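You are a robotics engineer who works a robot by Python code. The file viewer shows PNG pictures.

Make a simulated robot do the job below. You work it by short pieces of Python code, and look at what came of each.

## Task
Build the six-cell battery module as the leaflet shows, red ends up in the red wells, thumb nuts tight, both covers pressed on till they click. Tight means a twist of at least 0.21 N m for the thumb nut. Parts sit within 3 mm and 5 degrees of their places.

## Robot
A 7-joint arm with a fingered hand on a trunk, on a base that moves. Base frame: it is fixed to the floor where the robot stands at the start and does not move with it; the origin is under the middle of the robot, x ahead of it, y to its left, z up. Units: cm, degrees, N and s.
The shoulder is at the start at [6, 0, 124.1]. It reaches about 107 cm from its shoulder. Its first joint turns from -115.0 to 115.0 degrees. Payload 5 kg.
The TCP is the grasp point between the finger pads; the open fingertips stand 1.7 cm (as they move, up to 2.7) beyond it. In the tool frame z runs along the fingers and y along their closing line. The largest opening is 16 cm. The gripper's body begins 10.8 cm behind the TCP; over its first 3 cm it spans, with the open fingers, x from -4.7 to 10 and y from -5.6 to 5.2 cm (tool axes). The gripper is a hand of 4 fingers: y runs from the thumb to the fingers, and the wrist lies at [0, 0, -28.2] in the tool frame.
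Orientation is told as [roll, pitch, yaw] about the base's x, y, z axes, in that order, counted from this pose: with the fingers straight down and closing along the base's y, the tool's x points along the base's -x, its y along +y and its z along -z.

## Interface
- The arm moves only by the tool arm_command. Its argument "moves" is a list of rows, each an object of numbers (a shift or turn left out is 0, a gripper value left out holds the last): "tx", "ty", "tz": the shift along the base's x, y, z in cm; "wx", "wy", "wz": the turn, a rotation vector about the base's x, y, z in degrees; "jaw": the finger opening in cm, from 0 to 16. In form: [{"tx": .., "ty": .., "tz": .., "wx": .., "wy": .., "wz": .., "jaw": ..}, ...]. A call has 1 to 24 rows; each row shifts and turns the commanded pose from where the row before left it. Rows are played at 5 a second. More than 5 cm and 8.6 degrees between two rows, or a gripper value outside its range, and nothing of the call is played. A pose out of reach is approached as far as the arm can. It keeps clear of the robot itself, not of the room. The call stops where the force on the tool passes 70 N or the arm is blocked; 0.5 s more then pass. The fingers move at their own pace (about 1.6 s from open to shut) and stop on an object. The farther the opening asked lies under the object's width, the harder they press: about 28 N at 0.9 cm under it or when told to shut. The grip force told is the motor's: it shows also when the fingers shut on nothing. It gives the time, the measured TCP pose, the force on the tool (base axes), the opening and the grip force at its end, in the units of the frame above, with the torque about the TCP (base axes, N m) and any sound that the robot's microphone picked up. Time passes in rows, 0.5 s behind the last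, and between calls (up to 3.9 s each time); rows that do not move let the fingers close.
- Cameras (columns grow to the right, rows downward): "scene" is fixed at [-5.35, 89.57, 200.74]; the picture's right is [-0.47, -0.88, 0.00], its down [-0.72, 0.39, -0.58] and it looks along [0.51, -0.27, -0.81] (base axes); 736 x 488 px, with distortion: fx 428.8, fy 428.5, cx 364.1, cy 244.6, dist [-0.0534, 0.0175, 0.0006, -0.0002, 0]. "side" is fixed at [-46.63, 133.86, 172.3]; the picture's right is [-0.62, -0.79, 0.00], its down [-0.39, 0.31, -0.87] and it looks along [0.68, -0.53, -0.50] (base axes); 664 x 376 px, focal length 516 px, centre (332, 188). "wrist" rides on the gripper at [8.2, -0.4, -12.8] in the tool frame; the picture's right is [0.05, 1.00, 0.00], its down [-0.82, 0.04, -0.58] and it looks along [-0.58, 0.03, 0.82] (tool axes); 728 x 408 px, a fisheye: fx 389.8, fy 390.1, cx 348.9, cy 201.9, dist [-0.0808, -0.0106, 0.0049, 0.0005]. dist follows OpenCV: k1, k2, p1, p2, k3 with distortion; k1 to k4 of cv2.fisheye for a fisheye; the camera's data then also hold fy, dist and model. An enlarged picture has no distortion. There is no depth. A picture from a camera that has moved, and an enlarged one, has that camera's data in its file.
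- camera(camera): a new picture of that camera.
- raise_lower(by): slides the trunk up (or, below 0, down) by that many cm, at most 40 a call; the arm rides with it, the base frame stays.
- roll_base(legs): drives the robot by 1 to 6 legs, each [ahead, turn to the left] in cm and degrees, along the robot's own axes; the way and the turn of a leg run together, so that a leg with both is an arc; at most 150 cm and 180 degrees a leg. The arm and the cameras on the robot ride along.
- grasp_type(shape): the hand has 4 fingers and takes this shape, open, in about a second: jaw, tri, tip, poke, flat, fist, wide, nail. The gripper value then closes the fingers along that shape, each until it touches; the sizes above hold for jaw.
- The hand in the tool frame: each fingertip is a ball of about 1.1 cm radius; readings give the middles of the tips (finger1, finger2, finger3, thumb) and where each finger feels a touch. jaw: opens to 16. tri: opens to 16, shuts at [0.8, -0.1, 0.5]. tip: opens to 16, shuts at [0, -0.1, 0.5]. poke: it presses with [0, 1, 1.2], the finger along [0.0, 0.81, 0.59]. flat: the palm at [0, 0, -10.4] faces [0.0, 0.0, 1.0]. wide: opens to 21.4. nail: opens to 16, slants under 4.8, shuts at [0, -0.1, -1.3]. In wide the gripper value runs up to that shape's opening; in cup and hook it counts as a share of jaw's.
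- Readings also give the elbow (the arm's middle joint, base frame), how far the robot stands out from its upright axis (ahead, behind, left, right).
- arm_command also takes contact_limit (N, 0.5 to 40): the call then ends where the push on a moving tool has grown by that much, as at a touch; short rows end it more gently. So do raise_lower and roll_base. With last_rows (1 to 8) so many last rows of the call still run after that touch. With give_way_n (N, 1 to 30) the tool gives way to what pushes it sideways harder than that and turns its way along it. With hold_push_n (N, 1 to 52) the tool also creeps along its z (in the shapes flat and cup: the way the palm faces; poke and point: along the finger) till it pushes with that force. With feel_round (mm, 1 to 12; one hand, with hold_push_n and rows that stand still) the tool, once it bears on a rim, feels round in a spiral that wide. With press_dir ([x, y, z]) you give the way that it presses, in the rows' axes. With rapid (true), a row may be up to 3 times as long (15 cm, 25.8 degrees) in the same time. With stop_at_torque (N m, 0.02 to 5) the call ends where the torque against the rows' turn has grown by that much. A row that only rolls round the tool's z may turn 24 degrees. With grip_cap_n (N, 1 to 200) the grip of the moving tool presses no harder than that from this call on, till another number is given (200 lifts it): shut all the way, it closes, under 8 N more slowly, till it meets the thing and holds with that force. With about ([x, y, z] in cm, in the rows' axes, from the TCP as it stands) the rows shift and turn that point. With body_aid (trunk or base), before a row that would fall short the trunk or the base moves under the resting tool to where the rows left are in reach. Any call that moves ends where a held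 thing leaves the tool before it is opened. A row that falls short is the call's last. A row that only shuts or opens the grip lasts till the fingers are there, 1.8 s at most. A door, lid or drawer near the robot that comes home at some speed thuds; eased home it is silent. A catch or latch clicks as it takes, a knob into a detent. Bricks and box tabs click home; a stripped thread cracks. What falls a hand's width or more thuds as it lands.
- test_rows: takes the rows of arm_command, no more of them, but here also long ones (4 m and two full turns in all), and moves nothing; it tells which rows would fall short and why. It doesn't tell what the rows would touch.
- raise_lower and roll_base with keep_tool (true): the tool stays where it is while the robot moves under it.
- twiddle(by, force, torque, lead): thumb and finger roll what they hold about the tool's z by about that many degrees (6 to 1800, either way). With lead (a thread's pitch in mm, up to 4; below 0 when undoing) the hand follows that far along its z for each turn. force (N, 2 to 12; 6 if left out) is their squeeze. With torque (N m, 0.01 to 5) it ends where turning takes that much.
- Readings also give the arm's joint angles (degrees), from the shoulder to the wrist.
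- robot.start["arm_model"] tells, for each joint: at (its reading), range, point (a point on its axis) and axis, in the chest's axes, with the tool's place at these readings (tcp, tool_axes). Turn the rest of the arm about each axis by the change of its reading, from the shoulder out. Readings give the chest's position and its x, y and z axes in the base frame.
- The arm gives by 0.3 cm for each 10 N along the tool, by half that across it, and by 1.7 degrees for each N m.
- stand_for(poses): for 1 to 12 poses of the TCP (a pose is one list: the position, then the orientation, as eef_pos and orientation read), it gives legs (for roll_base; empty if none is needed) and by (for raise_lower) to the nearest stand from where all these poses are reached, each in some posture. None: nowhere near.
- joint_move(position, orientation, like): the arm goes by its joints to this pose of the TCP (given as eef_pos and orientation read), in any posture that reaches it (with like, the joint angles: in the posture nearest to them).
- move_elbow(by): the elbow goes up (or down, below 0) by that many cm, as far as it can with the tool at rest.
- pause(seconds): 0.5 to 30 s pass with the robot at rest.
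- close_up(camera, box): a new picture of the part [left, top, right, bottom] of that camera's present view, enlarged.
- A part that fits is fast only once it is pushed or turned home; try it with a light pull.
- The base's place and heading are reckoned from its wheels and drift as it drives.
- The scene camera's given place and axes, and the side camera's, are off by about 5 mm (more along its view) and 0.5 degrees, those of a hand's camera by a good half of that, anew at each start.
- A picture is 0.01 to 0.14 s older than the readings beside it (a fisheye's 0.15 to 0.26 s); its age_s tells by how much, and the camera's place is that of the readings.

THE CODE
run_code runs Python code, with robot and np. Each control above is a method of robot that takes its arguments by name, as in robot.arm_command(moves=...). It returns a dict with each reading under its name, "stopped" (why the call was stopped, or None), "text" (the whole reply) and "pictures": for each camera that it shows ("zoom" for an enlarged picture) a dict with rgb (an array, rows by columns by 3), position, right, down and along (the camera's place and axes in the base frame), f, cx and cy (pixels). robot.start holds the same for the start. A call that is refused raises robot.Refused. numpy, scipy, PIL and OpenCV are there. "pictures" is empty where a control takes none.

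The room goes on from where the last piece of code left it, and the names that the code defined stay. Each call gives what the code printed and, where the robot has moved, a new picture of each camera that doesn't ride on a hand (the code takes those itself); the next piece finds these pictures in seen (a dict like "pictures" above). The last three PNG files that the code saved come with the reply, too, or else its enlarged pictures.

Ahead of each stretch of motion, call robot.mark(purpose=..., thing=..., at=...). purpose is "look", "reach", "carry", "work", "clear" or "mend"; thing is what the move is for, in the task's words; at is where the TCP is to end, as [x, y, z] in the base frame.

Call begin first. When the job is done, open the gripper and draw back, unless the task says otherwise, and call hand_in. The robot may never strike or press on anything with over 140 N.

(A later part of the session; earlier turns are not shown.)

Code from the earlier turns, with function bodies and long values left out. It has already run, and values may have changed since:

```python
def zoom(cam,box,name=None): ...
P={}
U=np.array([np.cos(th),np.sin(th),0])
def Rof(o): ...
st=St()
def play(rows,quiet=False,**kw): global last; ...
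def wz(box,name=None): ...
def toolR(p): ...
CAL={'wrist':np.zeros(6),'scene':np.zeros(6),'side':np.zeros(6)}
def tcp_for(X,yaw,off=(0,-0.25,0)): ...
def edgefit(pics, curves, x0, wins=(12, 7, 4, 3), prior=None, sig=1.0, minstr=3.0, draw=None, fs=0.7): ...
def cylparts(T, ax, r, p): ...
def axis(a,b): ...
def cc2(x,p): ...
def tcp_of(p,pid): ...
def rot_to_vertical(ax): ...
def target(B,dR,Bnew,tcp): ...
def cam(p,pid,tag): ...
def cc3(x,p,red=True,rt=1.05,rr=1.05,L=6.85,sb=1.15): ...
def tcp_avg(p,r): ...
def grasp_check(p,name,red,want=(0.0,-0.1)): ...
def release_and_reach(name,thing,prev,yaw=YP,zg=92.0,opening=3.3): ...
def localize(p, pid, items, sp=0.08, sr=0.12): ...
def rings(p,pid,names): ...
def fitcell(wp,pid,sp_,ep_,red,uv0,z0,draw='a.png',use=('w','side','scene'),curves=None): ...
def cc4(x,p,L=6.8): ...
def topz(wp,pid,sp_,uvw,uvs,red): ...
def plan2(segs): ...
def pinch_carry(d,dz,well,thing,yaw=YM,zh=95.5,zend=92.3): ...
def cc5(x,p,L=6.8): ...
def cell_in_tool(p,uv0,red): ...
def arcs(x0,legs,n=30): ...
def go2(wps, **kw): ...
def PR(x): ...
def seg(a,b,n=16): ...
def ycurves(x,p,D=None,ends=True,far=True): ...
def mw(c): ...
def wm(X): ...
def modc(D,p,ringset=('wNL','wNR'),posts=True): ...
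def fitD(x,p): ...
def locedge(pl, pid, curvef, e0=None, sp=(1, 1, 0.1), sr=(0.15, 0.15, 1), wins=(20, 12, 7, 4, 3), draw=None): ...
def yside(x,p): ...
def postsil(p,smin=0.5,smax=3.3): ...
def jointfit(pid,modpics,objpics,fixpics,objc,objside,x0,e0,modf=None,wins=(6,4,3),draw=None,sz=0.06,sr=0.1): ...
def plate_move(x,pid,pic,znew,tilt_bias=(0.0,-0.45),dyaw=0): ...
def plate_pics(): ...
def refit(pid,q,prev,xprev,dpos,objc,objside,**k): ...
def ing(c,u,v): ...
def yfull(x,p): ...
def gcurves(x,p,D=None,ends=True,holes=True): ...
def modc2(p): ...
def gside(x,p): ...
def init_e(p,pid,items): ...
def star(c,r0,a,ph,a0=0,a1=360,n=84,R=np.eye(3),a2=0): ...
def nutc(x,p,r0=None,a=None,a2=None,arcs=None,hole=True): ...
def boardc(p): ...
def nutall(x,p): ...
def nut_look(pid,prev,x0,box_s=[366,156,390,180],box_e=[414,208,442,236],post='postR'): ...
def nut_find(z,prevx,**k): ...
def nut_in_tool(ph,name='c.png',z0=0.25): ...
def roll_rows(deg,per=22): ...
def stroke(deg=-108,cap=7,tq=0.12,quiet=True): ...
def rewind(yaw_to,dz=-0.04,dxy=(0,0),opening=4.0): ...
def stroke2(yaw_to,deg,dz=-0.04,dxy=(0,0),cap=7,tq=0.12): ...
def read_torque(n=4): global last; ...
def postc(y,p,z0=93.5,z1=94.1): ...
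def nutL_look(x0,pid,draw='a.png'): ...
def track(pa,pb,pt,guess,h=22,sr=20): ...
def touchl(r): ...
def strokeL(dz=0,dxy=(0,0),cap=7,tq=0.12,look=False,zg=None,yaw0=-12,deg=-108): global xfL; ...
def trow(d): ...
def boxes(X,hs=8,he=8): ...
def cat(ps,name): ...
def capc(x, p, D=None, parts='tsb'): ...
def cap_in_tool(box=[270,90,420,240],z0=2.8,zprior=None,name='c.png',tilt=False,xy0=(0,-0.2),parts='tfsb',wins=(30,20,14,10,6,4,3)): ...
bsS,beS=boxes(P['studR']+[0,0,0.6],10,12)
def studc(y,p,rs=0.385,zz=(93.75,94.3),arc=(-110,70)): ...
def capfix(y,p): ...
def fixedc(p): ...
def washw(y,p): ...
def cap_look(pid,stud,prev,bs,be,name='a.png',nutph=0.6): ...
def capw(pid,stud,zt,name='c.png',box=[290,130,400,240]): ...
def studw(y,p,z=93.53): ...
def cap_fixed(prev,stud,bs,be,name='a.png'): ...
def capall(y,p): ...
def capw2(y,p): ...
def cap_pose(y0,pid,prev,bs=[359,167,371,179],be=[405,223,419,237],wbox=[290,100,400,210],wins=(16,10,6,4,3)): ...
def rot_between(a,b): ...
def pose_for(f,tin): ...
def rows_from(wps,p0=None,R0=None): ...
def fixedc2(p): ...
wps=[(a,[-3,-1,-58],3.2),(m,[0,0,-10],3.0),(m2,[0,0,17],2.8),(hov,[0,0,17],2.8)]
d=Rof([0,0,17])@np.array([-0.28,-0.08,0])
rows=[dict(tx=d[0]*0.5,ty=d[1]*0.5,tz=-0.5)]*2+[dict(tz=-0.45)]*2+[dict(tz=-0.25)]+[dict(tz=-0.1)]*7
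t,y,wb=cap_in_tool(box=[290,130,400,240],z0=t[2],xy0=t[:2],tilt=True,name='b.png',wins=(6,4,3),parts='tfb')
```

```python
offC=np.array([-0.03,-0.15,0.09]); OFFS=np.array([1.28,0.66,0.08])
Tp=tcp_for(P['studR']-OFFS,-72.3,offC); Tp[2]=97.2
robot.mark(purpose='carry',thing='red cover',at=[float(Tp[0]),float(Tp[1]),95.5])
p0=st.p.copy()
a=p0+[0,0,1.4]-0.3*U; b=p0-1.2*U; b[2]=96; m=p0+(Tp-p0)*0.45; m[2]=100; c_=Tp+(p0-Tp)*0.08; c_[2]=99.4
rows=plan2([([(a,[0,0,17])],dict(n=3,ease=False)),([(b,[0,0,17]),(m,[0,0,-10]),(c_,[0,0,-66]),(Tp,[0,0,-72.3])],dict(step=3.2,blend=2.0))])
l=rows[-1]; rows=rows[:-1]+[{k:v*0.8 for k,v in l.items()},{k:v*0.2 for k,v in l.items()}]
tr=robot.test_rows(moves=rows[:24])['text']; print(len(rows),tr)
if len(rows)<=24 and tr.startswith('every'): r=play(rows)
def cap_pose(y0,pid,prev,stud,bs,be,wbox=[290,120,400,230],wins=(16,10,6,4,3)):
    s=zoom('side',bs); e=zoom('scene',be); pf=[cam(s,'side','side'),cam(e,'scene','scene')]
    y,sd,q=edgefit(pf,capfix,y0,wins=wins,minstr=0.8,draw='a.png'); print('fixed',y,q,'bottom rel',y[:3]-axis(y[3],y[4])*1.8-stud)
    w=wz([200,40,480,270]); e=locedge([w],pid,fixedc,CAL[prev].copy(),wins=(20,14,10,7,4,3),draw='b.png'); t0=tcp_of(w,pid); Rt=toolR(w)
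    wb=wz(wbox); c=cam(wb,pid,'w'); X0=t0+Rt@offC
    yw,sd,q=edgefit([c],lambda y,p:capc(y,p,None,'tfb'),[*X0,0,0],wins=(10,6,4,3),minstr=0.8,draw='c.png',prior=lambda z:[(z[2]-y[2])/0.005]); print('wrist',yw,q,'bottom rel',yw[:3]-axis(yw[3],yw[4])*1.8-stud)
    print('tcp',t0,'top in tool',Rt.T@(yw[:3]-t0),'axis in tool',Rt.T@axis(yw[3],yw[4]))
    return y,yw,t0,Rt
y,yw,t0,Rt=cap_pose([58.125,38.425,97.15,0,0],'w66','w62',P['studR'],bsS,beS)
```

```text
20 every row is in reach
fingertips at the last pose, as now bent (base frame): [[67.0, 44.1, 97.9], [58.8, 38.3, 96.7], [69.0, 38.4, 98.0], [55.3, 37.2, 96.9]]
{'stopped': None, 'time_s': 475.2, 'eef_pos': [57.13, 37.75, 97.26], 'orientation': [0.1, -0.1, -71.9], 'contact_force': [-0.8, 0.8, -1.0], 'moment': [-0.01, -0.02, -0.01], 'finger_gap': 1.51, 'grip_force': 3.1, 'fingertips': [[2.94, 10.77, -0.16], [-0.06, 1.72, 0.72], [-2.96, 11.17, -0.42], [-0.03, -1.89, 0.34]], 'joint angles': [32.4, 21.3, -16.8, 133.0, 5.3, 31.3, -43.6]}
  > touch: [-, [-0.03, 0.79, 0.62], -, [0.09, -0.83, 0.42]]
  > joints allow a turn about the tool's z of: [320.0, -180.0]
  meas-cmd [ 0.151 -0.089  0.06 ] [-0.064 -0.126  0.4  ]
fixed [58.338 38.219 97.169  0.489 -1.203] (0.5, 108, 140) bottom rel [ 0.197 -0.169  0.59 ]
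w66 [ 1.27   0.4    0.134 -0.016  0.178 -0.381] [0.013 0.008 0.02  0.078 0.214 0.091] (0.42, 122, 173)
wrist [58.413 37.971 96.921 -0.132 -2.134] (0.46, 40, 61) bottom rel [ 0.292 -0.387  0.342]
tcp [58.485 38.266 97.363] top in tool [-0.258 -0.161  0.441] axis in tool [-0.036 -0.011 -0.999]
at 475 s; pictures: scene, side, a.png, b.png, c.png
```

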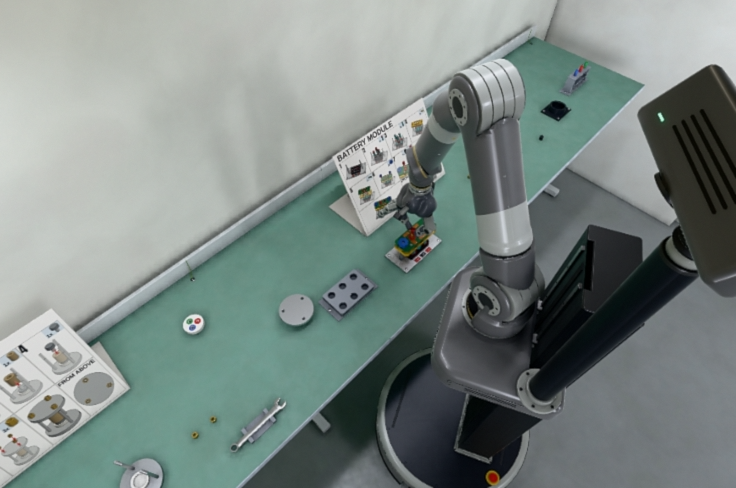

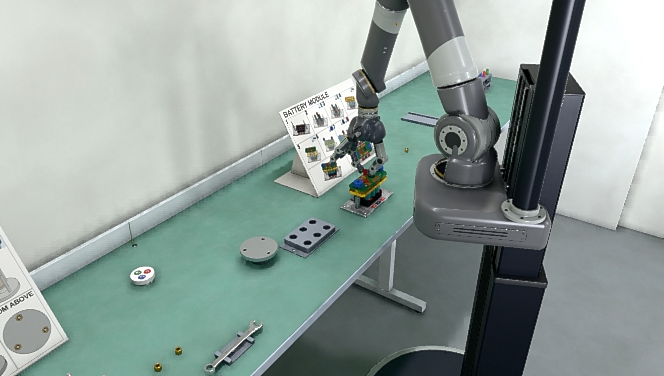

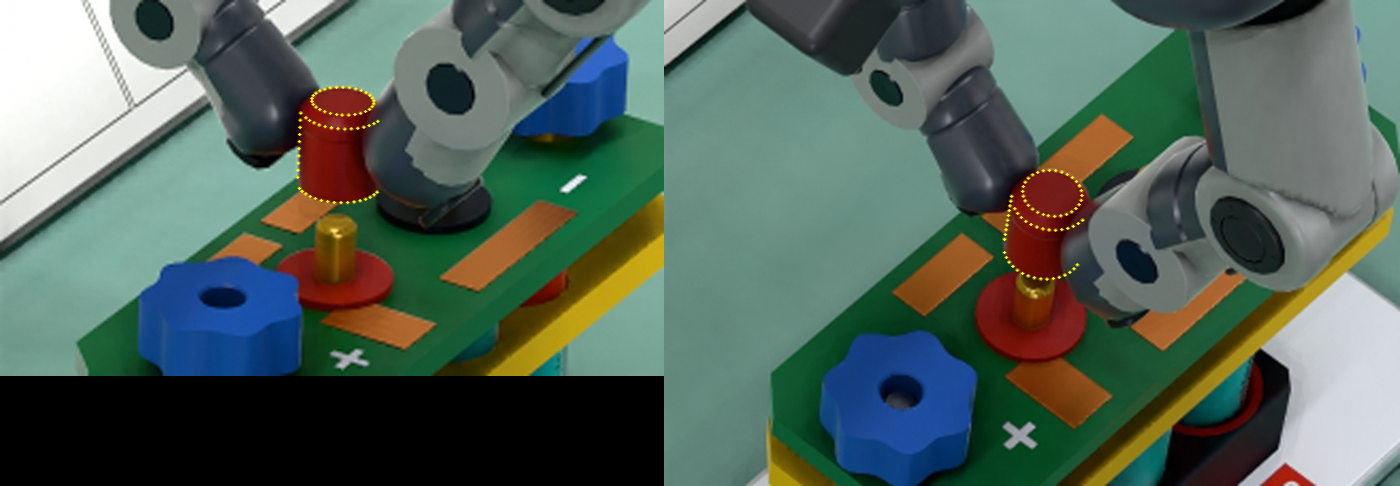

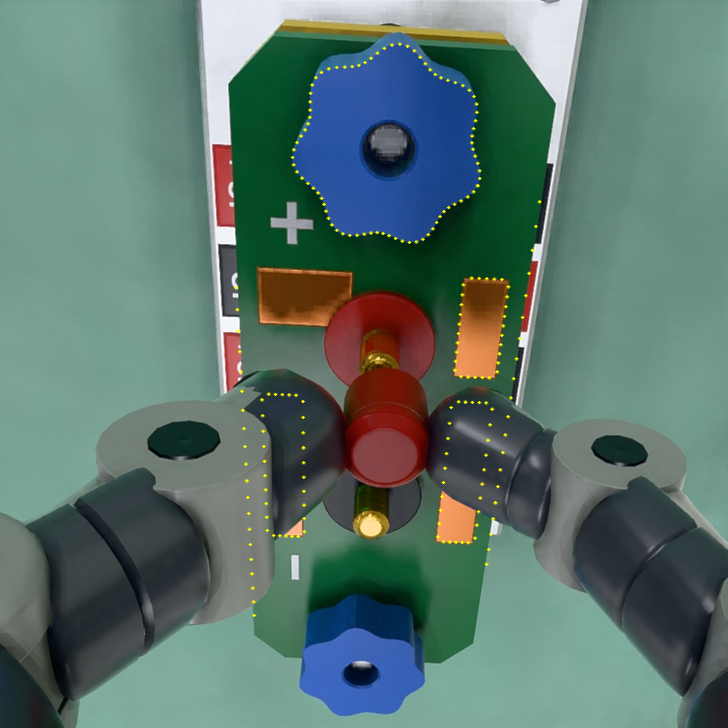

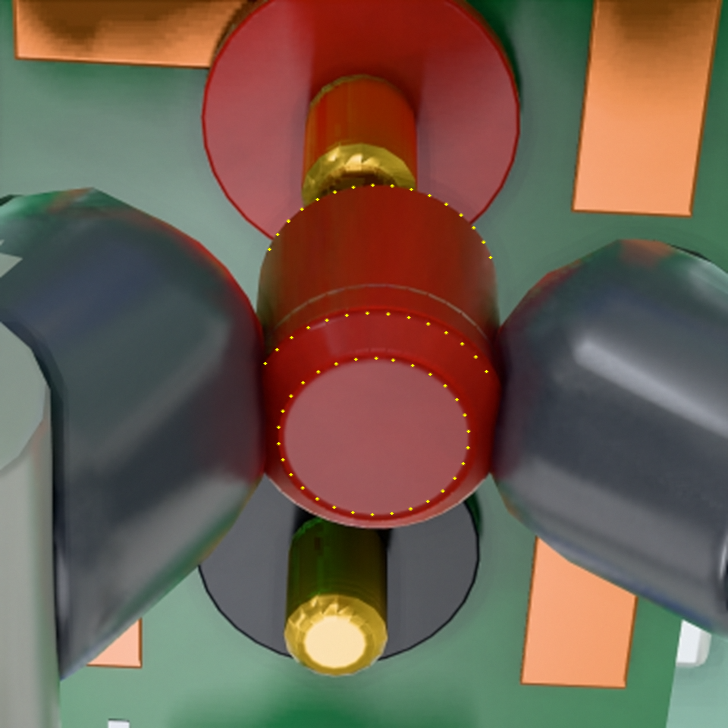

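```python
def capw(pid,stud,zt,name='c.png',box=[290,120,400,230]):
    wb=wz(box); c=cam(wb,pid,'w'); t0=tcp_of(wb,pid); X0=t0+toolR(wb)@offC
    z,sd,q=edgefit([c],lambda y,p:capc([y[0],y[1],zt,y[2],y[3]],p,None,'tfb'),[*X0[:2],0,0],wins=(14,10,6,4,3),minstr=0.8,draw=name)
    ycw=np.array([z[0],z[1],zt,z[2],z[3]]); Bw=ycw[:3]-axis(ycw[3],ycw[4])*1.8
    print('cap wrist',ycw,q,'bottom rel',Bw-stud,'tcp',t0,'in tool',toolR(wb).T@(ycw[:3]-t0)); return ycw,t0,Bw-stud
ycw,t0,relw=capw('w66',P['studR'],97.22)
relf=y[:3]-axis(y[3],y[4])*1.8-P['studR']-[0.025,0.025,0]
rel=(relw+relf)/2; print(rel)
r=play([dict(tx=-rel[0]*0.6,ty=-rel[1]*0.6,tz=-0.2),dict(tx=-rel[0]*0.4,ty=-rel[1]*0.4,tz=-0.15),dict(tz=-0.06),dict(tz=-0.02)])
def cap_check(pid,prev,stud,bs,be,zt):
    s=zoom('side',bs); e=zoom('scene',be); pf=[cam(s,'side','side'),cam(e,'scene','scene')]
    y,sd,q=edgefit(pf,capfix,[*stud[:2],zt,0,0],wins=(16,10,6,4,3),minstr=0.8,draw='a.png'); relf=y[:3]-axis(y[3],y[4])*1.8-stud; print('fixed',y,q,'bottom rel',relf)
    w=wz([200,40,480,270]); e=locedge([w],pid,fixedc,CAL[prev].copy(),wins=(20,14,10,7,4,3),draw='b.png')
    ycw,t0,relw=capw(pid,stud,y[2]+0.04); return y,relf,relw,t0
y,relf,relw,t0=cap_check('w67','w66',P['studR'],bsS,beS,96.75)
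```

```text
cap wrist [58.4   38.163 97.22   1.229 -0.149] (0.46, 43, 60) bottom rel [ 0.236 -0.258  0.64 ] tcp [58.485 38.266 97.363] in tool [-0.072 -0.113  0.142]
[ 0.204 -0.226  0.615]
{'stopped': None, 'time_s': 476.5, 'eef_pos': [57.06, 37.91, 96.86], 'orientation': [0.1, -0.1, -71.9], 'contact_force': [-0.5, -0.4, 0.1], 'moment': [-0.02, 0.0, 0.0], 'finger_gap': 1.51, 'grip_force': 2.7, 'fingertips': [[2.97, 10.95, -0.28], [-0.06, 1.72, 0.72], [-3.03, 11.11, -0.31], [-0.03, -1.89, 0.34]], 'joint angles': [32.4, 21.8, -16.5, 133.3, 5.9, 30.4, -43.4]}
  > touch: [-, [0.05, 0.8, 0.6], -, [0.15, -0.82, 0.31]]
  > joints allow a turn about the tool's z of: [320.0, -180.0]
  meas-cmd [ 0.286 -0.155  0.09 ] [-0.064 -0.126  0.4  ]
fixed [58.135 38.468 96.734  0.315 -1.046] (0.52, 103, 139) bottom rel [0.    0.076 0.155]
w67 [ 1.166  0.551  0.28  -0.015  0.047 -0.446] [0.009 0.007 0.019 0.076 0.174 0.056] (0.47, 131, 182)
cap wrist [58.201 38.386 96.774  1.512 -0.334] (0.7, 38, 60) bottom rel [ 0.029 -0.028  0.195] tcp [58.248 38.54  97.019] in tool [-0.13  -0.092  0.245]
at 476 s; pictures: scene, side, a.png, b.png, c.png
```

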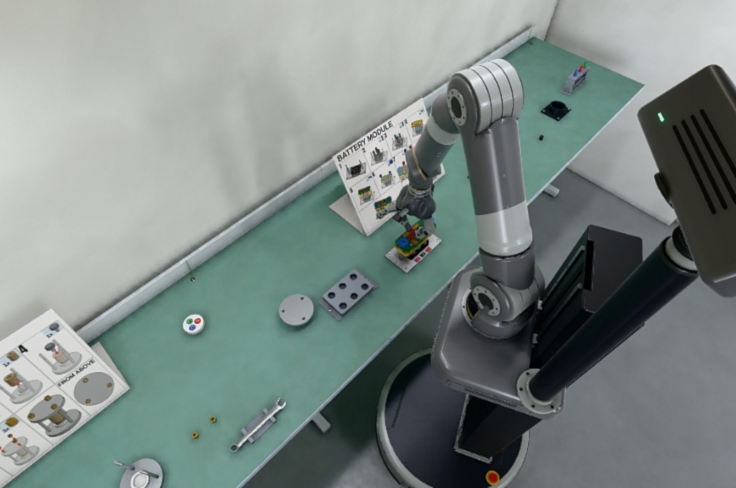

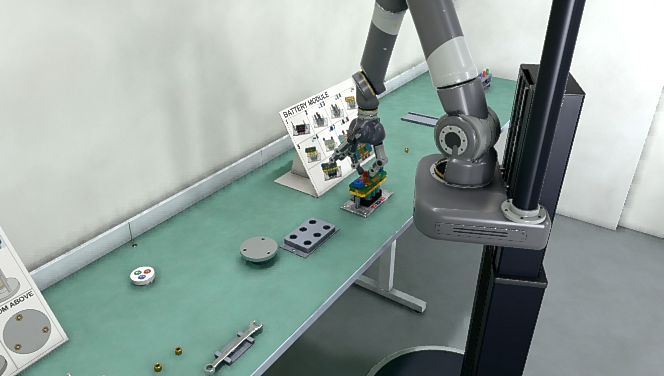

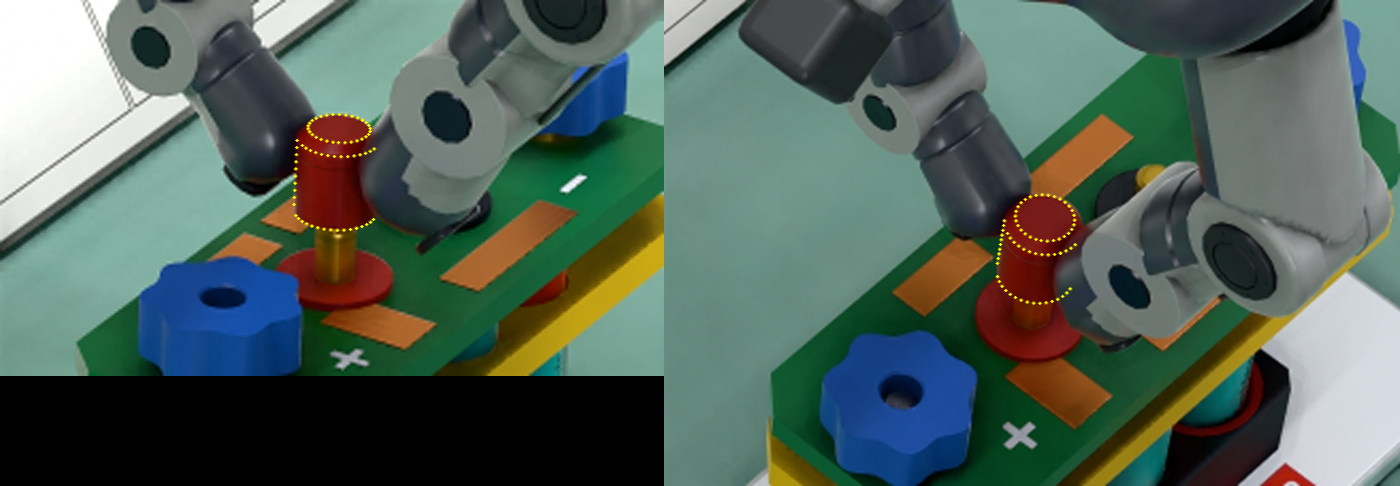

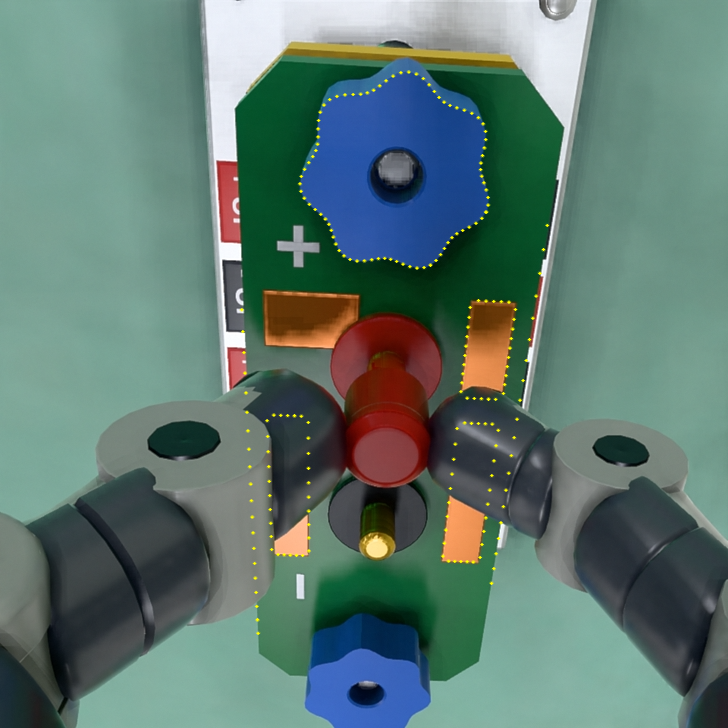

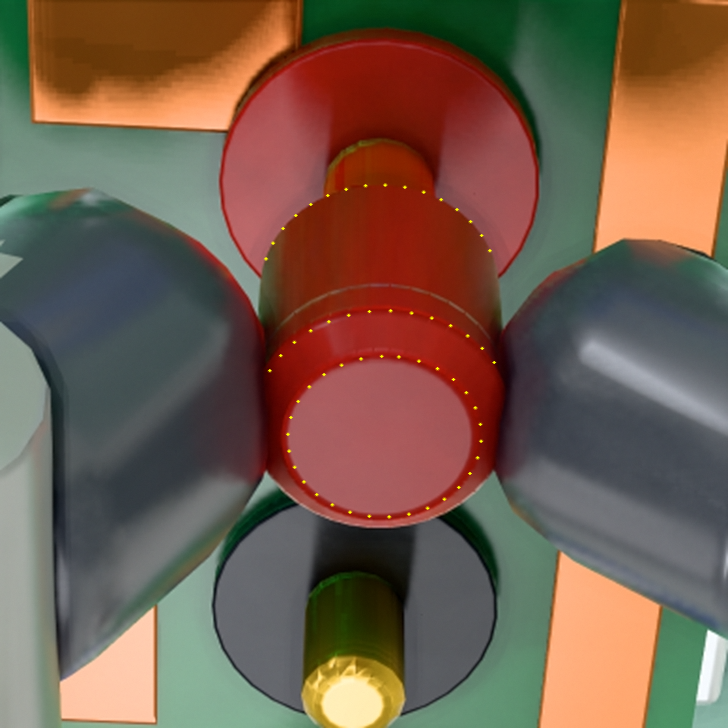

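```python
r=play([dict(ty=-0.02,tz=-0.08)]+[dict(tz=-0.11)]*11,contact_limit=1.9)
s=zoom('side',bsS); e=zoom('scene',beS); cat([s,e],'b.png')
yc=cap_fixed([58.125,38.45,96.734-(96.86-r['eef_pos'][2]),0,0],P['studR'],bsS,beS)
wb=wz([290,120,400,230],'c.png')
```

```text
{'stopped': None, 'time_s': 479.1, 'eef_pos': [57.02, 38.0, 95.62], 'orientation': [0.1, -0.1, -71.9], 'contact_force': [1.0, -0.6, 0.1], 'moment': [0.01, 0.02, -0.03], 'finger_gap': 1.42, 'grip_force': 2.9, 'fingertips': [[3.06, 11.01, -0.4], [0.04, 1.52, 0.56], [-2.89, 11.34, -0.6], [-0.01, -1.67, 0.31]], 'joint angles': [33.3, 23.5, -15.5, 133.4, 7.5, 28.3, -43.9]}
  > touch: [-, [0.02, 0.81, 0.51], -, [0.0, -0.8, 0.34]]
  > joints allow a turn about the tool's z of: [310.0, -190.0]
  meas-cmd [ 0.246 -0.045  0.14 ] [-0.064 -0.126  0.4  ]
cap fixed [58.057 38.572 95.587 -2.666  4.751] (0.57, 93, 135) bottom rel [ 0.016 -0.001 -0.984] bottom z 93.79551974478737
at 479 s; pictures: scene, side, a.png, b.png, c.png
```

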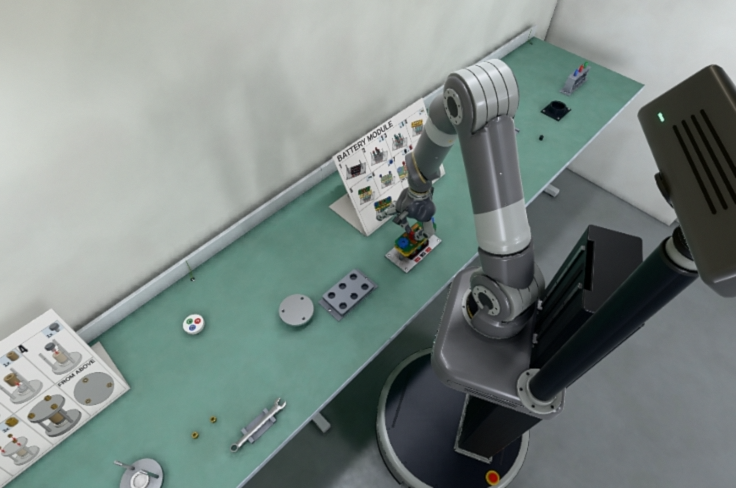

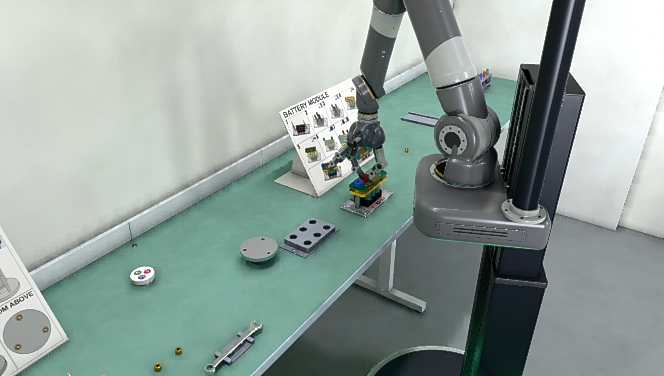

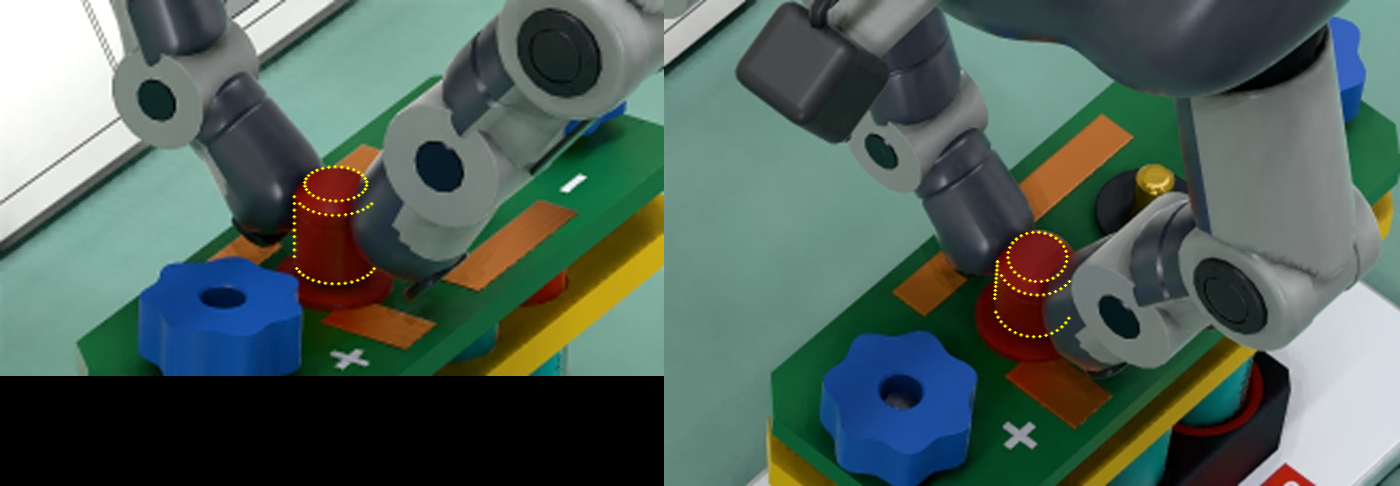

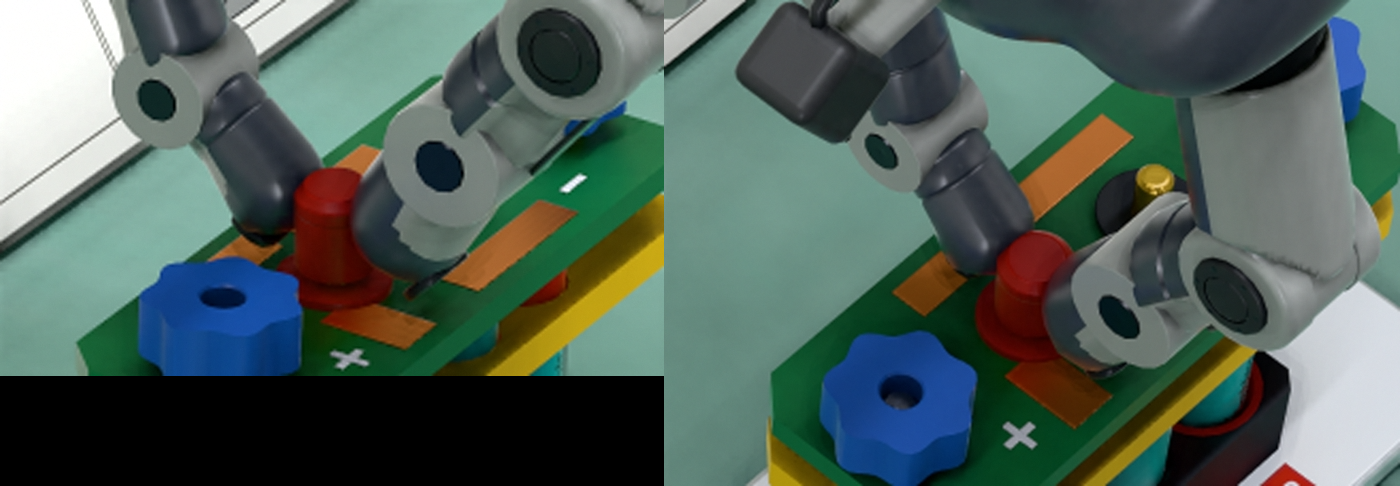

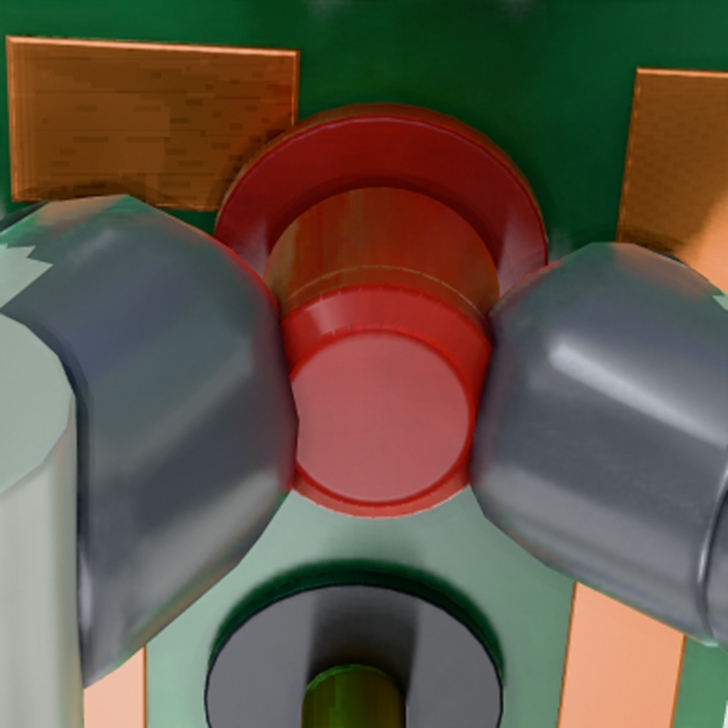

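```python
r=play([dict(jaw=3.2),dict()],quiet=True); print(r['contact_force'],r['finger_gap'],touchl(r),r['stopped'])
yc=cap_fixed([58.125,38.45,95.5,0,0],P['studR'],bsS,beS)
wb=wz([290,120,400,230],'c.png')
```

```text
[-0.6, 1.2, -0.1] 3.22 [] None
cap fixed [58.137 38.422 95.434  0.403 -0.629] (0.7, 90, 140) bottom rel [-0.001  0.017 -1.146] bottom z 93.63408528042125
at 481 s; pictures: scene, side, a.png, b.png, c.png
```

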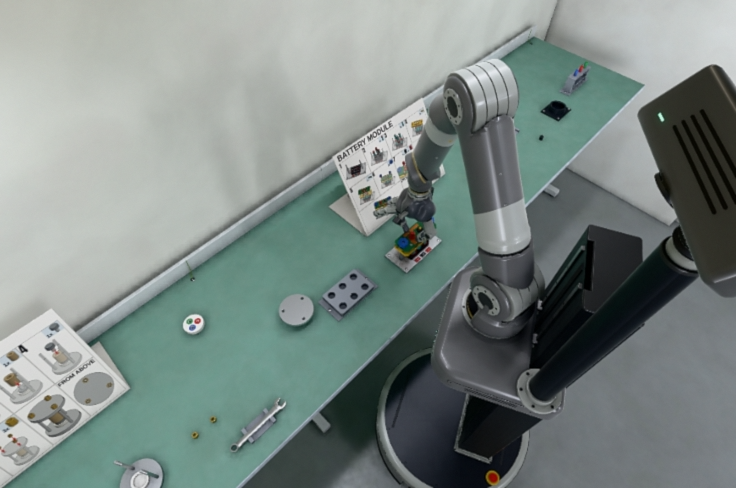

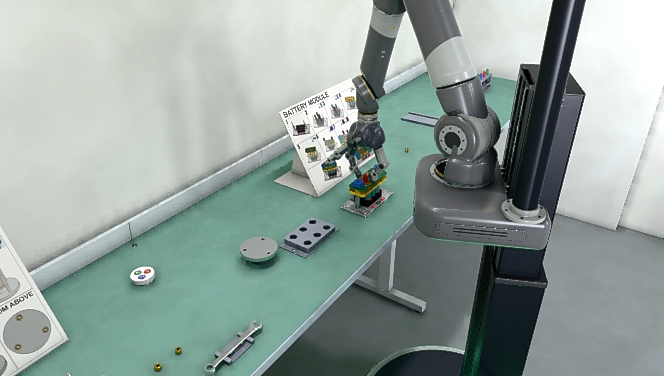

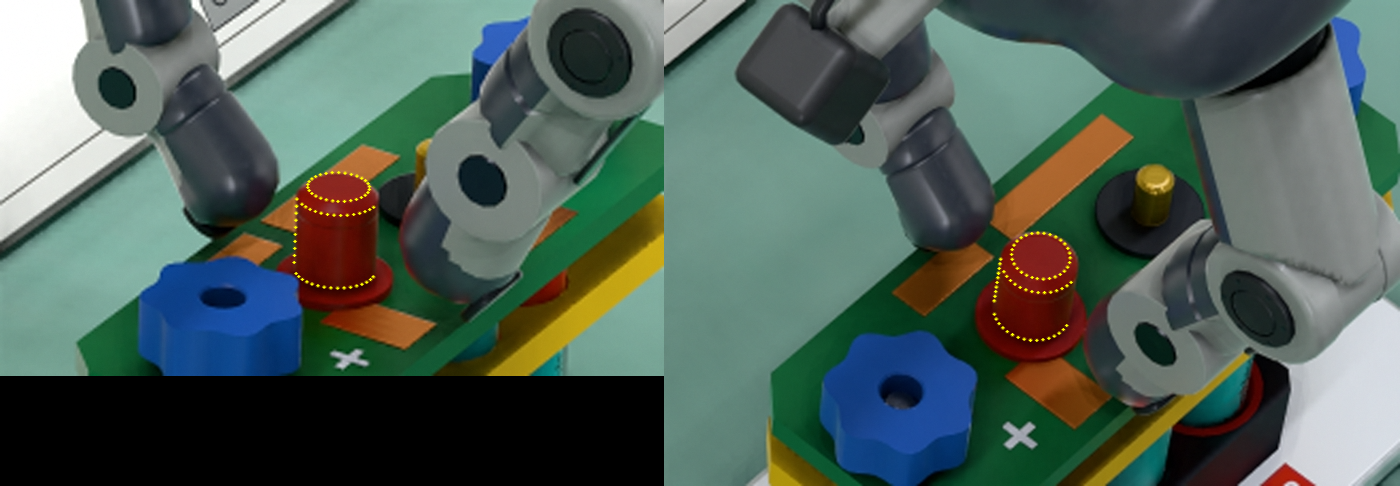

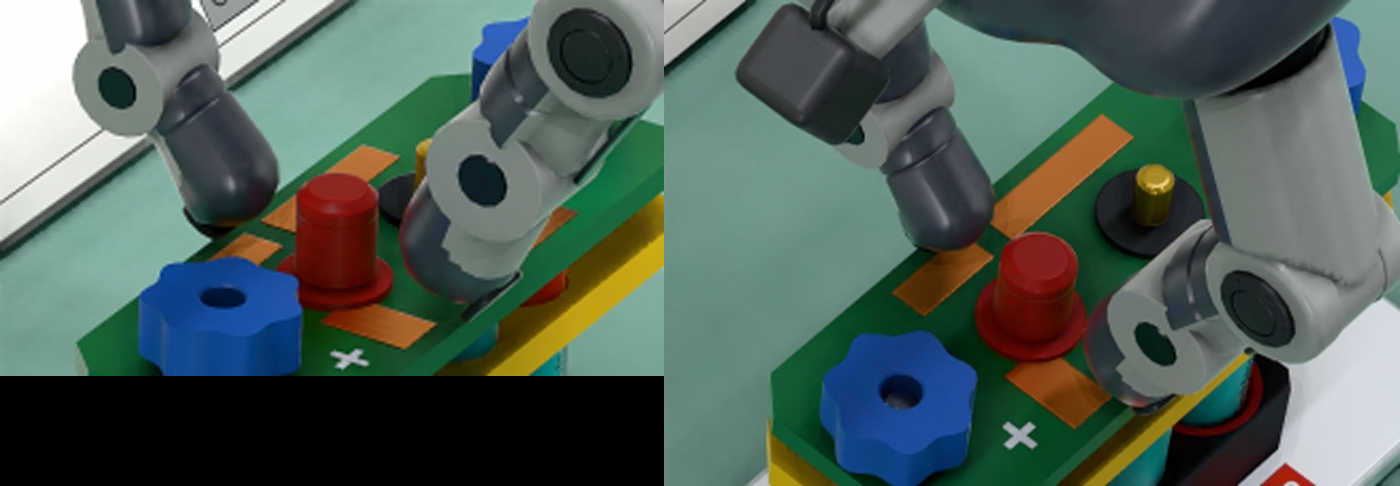

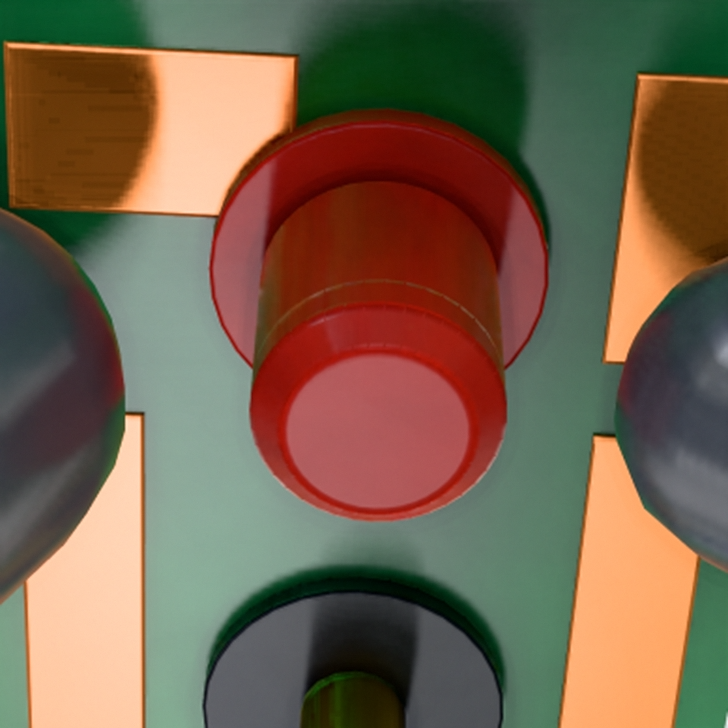

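```python
robot.mark(purpose='work',thing='red cover',at=[57.02,37.95,96.4])
r=play([dict(tz=0.6,tx=0.01,ty=-0.03),dict(tz=1.0,tx=0.01,ty=-0.03),dict(tz=0.55),dict(jaw=0.0),dict()],grip_cap_n=15)
w=wz([200,40,480,270]); e=locedge([w],'w68',fixedc,CAL['w67'].copy(),wins=(20,14,10,7,4,3),draw='b.png'); t0=tcp_of(w,'w68'); Rt=toolR(w)
print('tcp',t0,'cap top in tool',Rt.T@(np.array([*P['studR'][:2],95.435])-t0))
s=zoom('side',[355,162,375,182]); e=zoom('scene',beS); cat([s,e],'a.png'); wb=wz([290,100,400,210],'c.png')
```

```text
{'stopped': None, 'time_s': 483.7, 'eef_pos': [56.99, 37.93, 97.71], 'orientation': [0.1, -0.1, -71.9], 'contact_force': [-1.0, -0.7, -0.3], 'moment': [0.0, 0.03, -0.01], 'finger_gap': 0.01, 'grip_force': 15.1, 'fingertips': [[2.96, 12.05, -1.05], [-0.04, 0.69, 0.63], [-3.02, 11.99, -1.09], [0.04, -1.14, 0.45]], 'joint angles': [31.8, 20.6, -17.1, 133.3, 4.7, 31.8, -43.0]}
  > mean force: [-0.39, -0.29, -0.07]
  > joints allow a turn about the tool's z of: [320.0, -180.0]
  meas-cmd [ 0.196 -0.055  0.08 ] [-0.064 -0.126  0.4  ]
w68 [ 1.101  0.522  0.11   0.003  0.029 -0.439] [0.009 0.007 0.019 0.07  0.106 0.082] (0.41, 125, 183)
tcp [58.231 38.551 97.774] cap top in tool [-0.085 -0.143  2.339]
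at 484 s; pictures: scene, side, b.png, a.png, c.png
```

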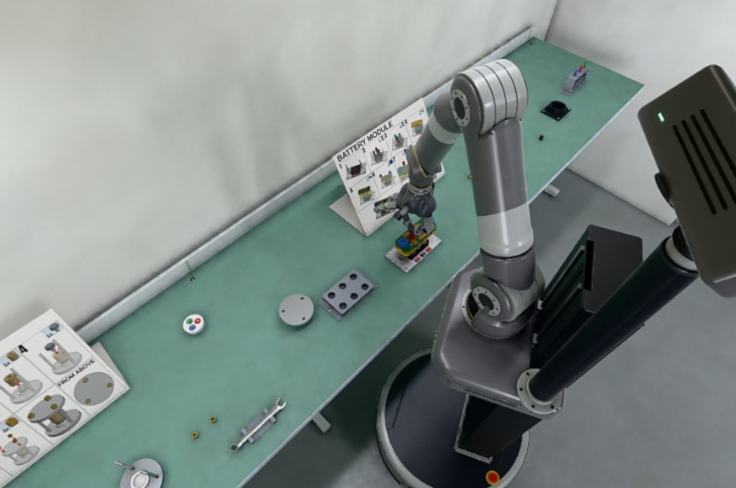

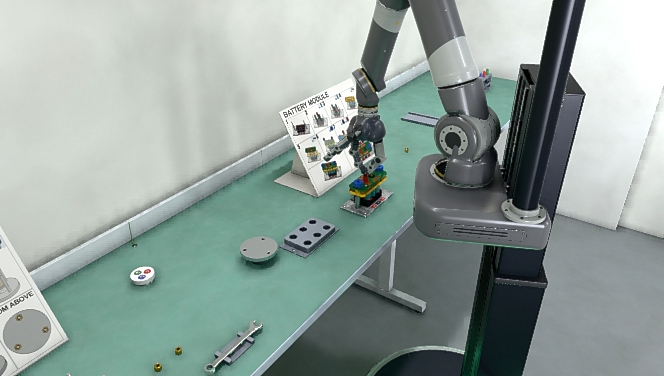

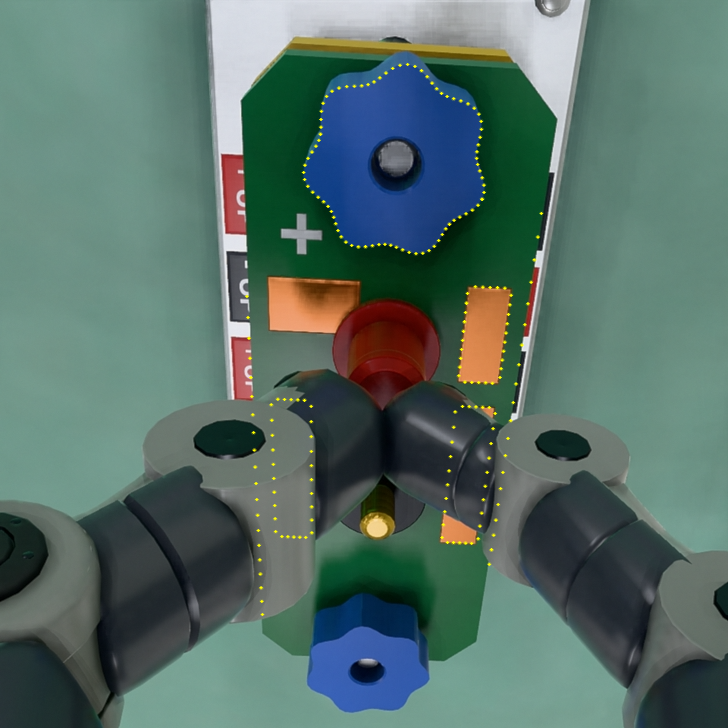

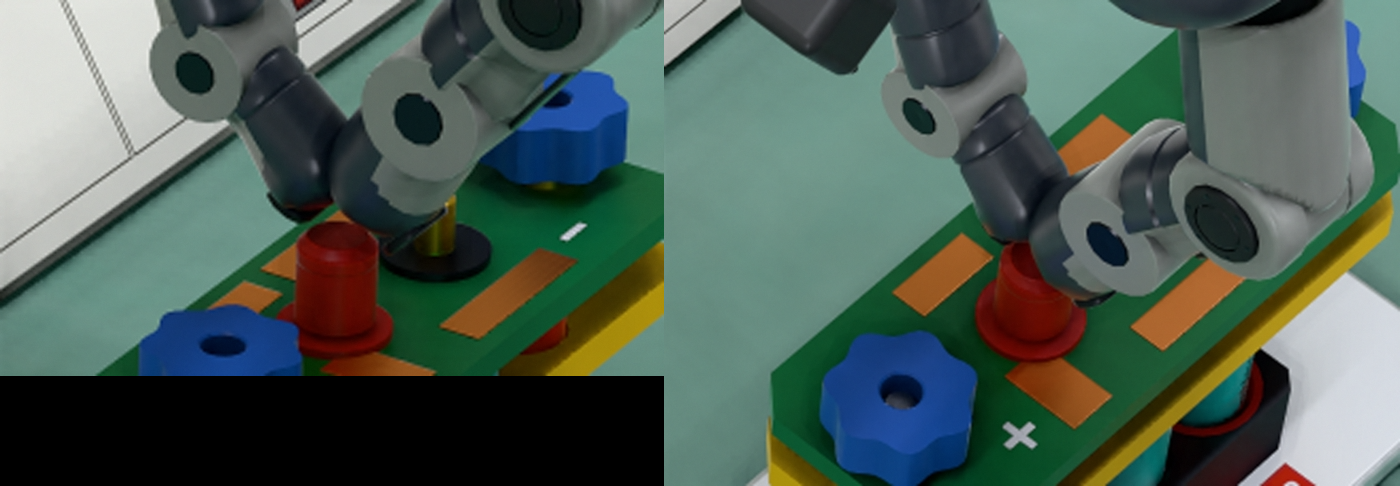

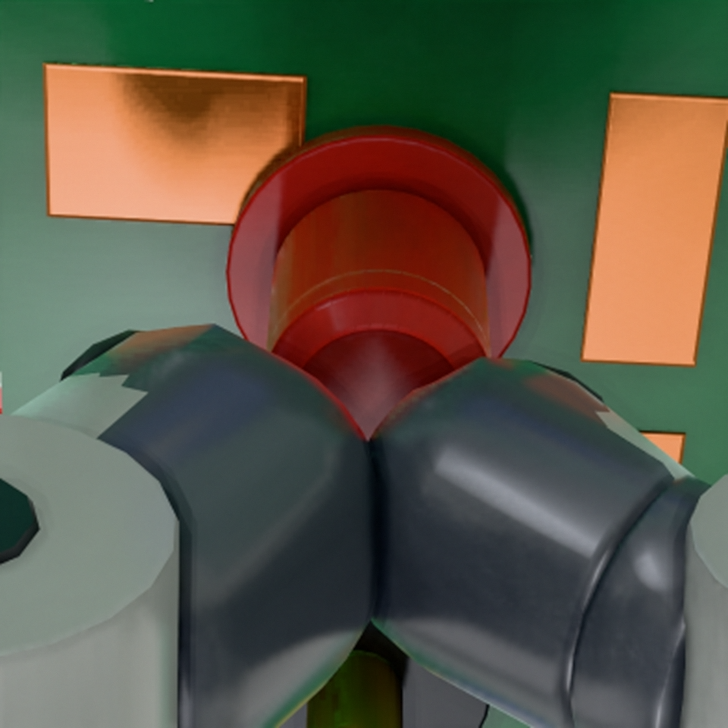

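```python
d=Rt@np.array([-0.07,0.05,0])
r=play([dict(tx=d[0],ty=d[1],tz=-0.3),dict(tz=-0.25)]+[dict(tz=-0.12)]*13,contact_limit=18)
print(r['text'])
s=zoom('side',bsS); e=zoom('scene',beS); cat([s,e],'a.png'); wb=wz([290,100,400,210],'c.png')
```

```text
{'stopped': "stopped in row 9: the force on the tool changed by as much as was asked; the commanded pose now lies on the row's line, as far along as the tool got", 'time_s': 486.0, 'eef_pos': [57.25, 37.95, 97.26], 'orientation': [0.5, 0.0, -72.0], 'contact_force': [0.5, 0.7, 3.4], 'moment': [0.0, -0.01, 0.0], 'finger_gap': 0.01, 'grip_force': 15.3, 'fingertips': [[2.95, 9.54, 0.43], [0.04, 0.58, 0.66], [-3.03, 9.49, 0.42], [0.04, -1.14, 0.45]], 'joint angles': [32.7, 21.3, -16.3, 133.2, 5.8, 30.6, -43.7]}
  > joints allow a turn about the tool's z of: [320.0, -180.0]
  > heard: snap
  > stopped in row 9: the force on the tool changed by as much as was asked; the commanded pose now lies on the row's line, as far along as the tool got
  meas-cmd [0.386 0.016 1.74 ] [ 0.153 -0.476  0.3  ]
time_s: 486.0
eef_pos: [57.25, 37.95, 97.26]
orientation: [0.5, 0.0, -72.0]
contact_force: [0.5, 0.7, 3.4]
moment: [0.0, -0.01, 0.0]
finger_gap: 0.01
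grip_force: 15.3
shape: tip
fingertips: [[2.95, 9.54, 0.43], [0.04, 0.58, 0.66], [-3.03, 9.49, 0.42], [0.04, -1.14, 0.45]]
joint angles: [32.7, 21.3, -16.3, 133.2, 5.8, 30.6, -43.7]
elbow: [36.52, 43.25, 158.61]
joints allow a turn about the tool's z of: [320.0, -180.0]
trunk travel left (down, up): [-84.9, 14.1]
robot x, y, heading: [14.64, 37.57, 42.5]
stands out: [43.4, 30.2, 34.5, 36.5]
chest position: [14.52, 37.45, 123.96]
chest axes: [[0.7391, 0.6736, 0.0], [-0.6736, 0.7391, 0.0], [0.0, 0.0, 1.0]]
heard: snap
stopped in row 9: the force on the tool changed by as much as was asked; the commanded pose now lies on the row's line, as far along as the tool got
at 486 s; pictures: scene, side, a.png, c.png
```

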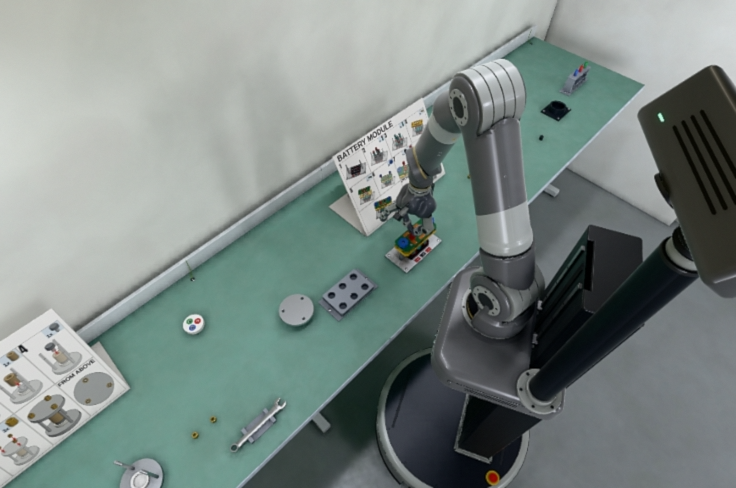

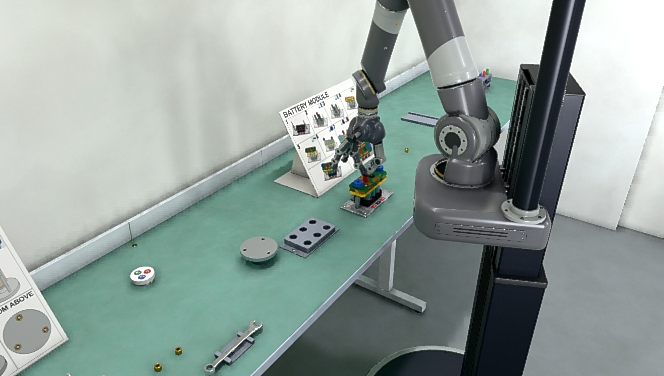

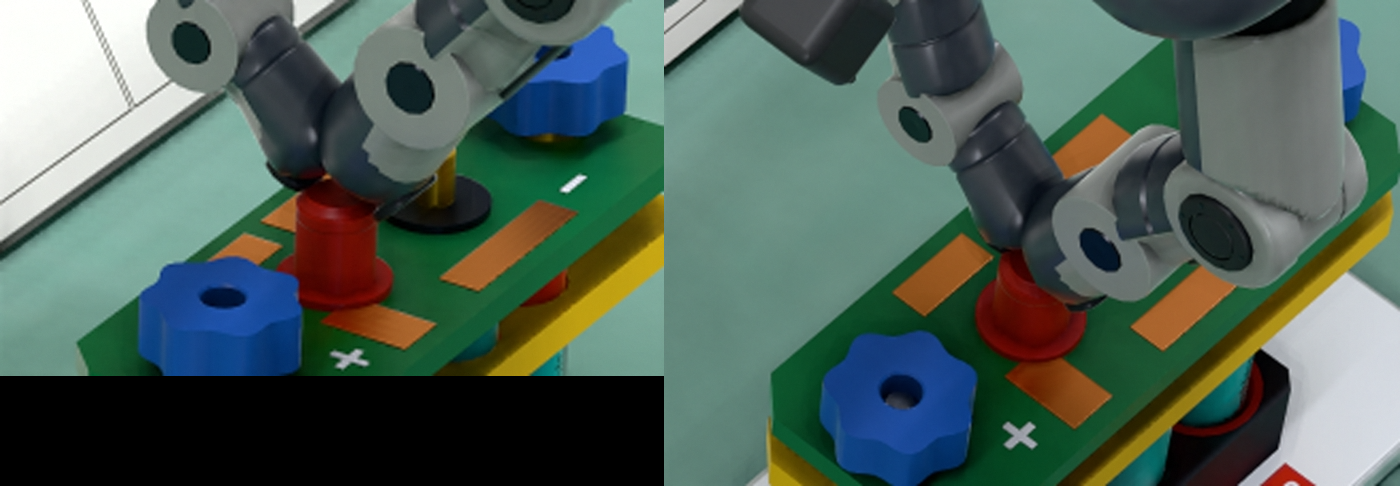

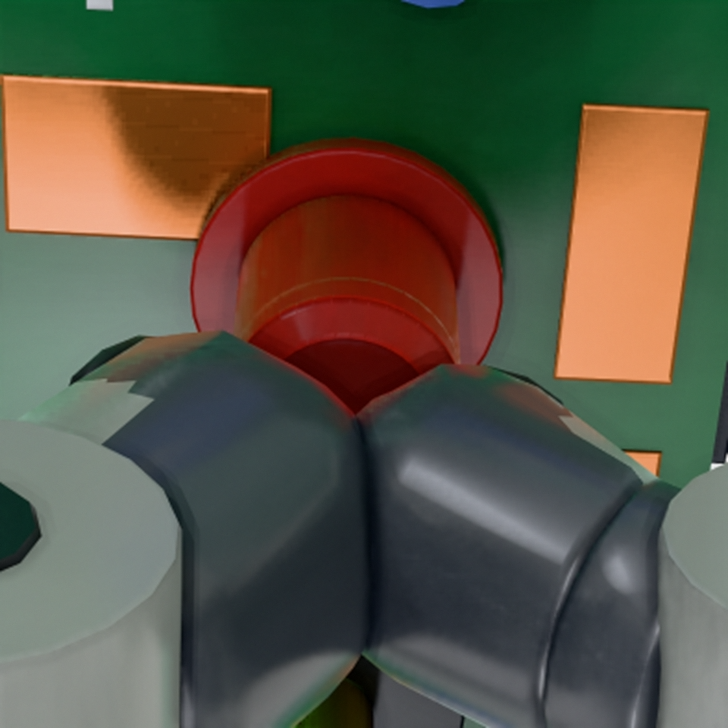

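```python
r=play([dict(jaw=3.0,tz=0.08),dict(tx=-0.1,ty=-0.04),dict(tz=-0.6,tx=-0.1,ty=-0.03),dict(tz=-0.6),dict(tz=-0.4),dict(tz=-0.15)],contact_limit=4)
yc=cap_fixed([58.125,38.43,95.32,0,0],P['studR'],bsS,beS)
t,y,wb=cap_in_tool(box=[290,120,400,230],z0=0.35,xy0=(0,-0.13))
```

```text
{'stopped': None, 'time_s': 488.2, 'eef_pos': [56.81, 37.75, 95.47], 'orientation': [0.4, 0.0, -72.0], 'contact_force': [0.5, 0.3, -0.5], 'moment': [-0.02, -0.01, -0.01], 'finger_gap': 2.99, 'grip_force': 0.0, 'fingertips': [[2.99, 12.5, -1.52], [0.03, 2.58, 0.55], [-2.96, 12.41, -1.45], [-0.02, -2.71, 0.38]], 'joint angles': [34.2, 23.5, -15.0, 133.9, 8.2, 27.4, -44.5]}
  > joints allow a turn about the tool's z of: [310.0, -190.0]
  meas-cmd [-0.24 -0.13 -0.12] [-0.031  0.095 -0.   ]
cap fixed [58.098 38.452 95.336  0.889 -2.238] (0.65, 87, 140) bottom rel [-0.055  0.097 -1.242] bottom z 93.53757996053046
cap in tool [ 1.462 -0.188 -1.976] frame [56.117 39.198 97.328] [0.006 0.013 0.026] (1.59, 28, 62) tcp [56.761 37.871 95.352]
at 488 s; pictures: scene, side, a.png, b.png, c.png
```

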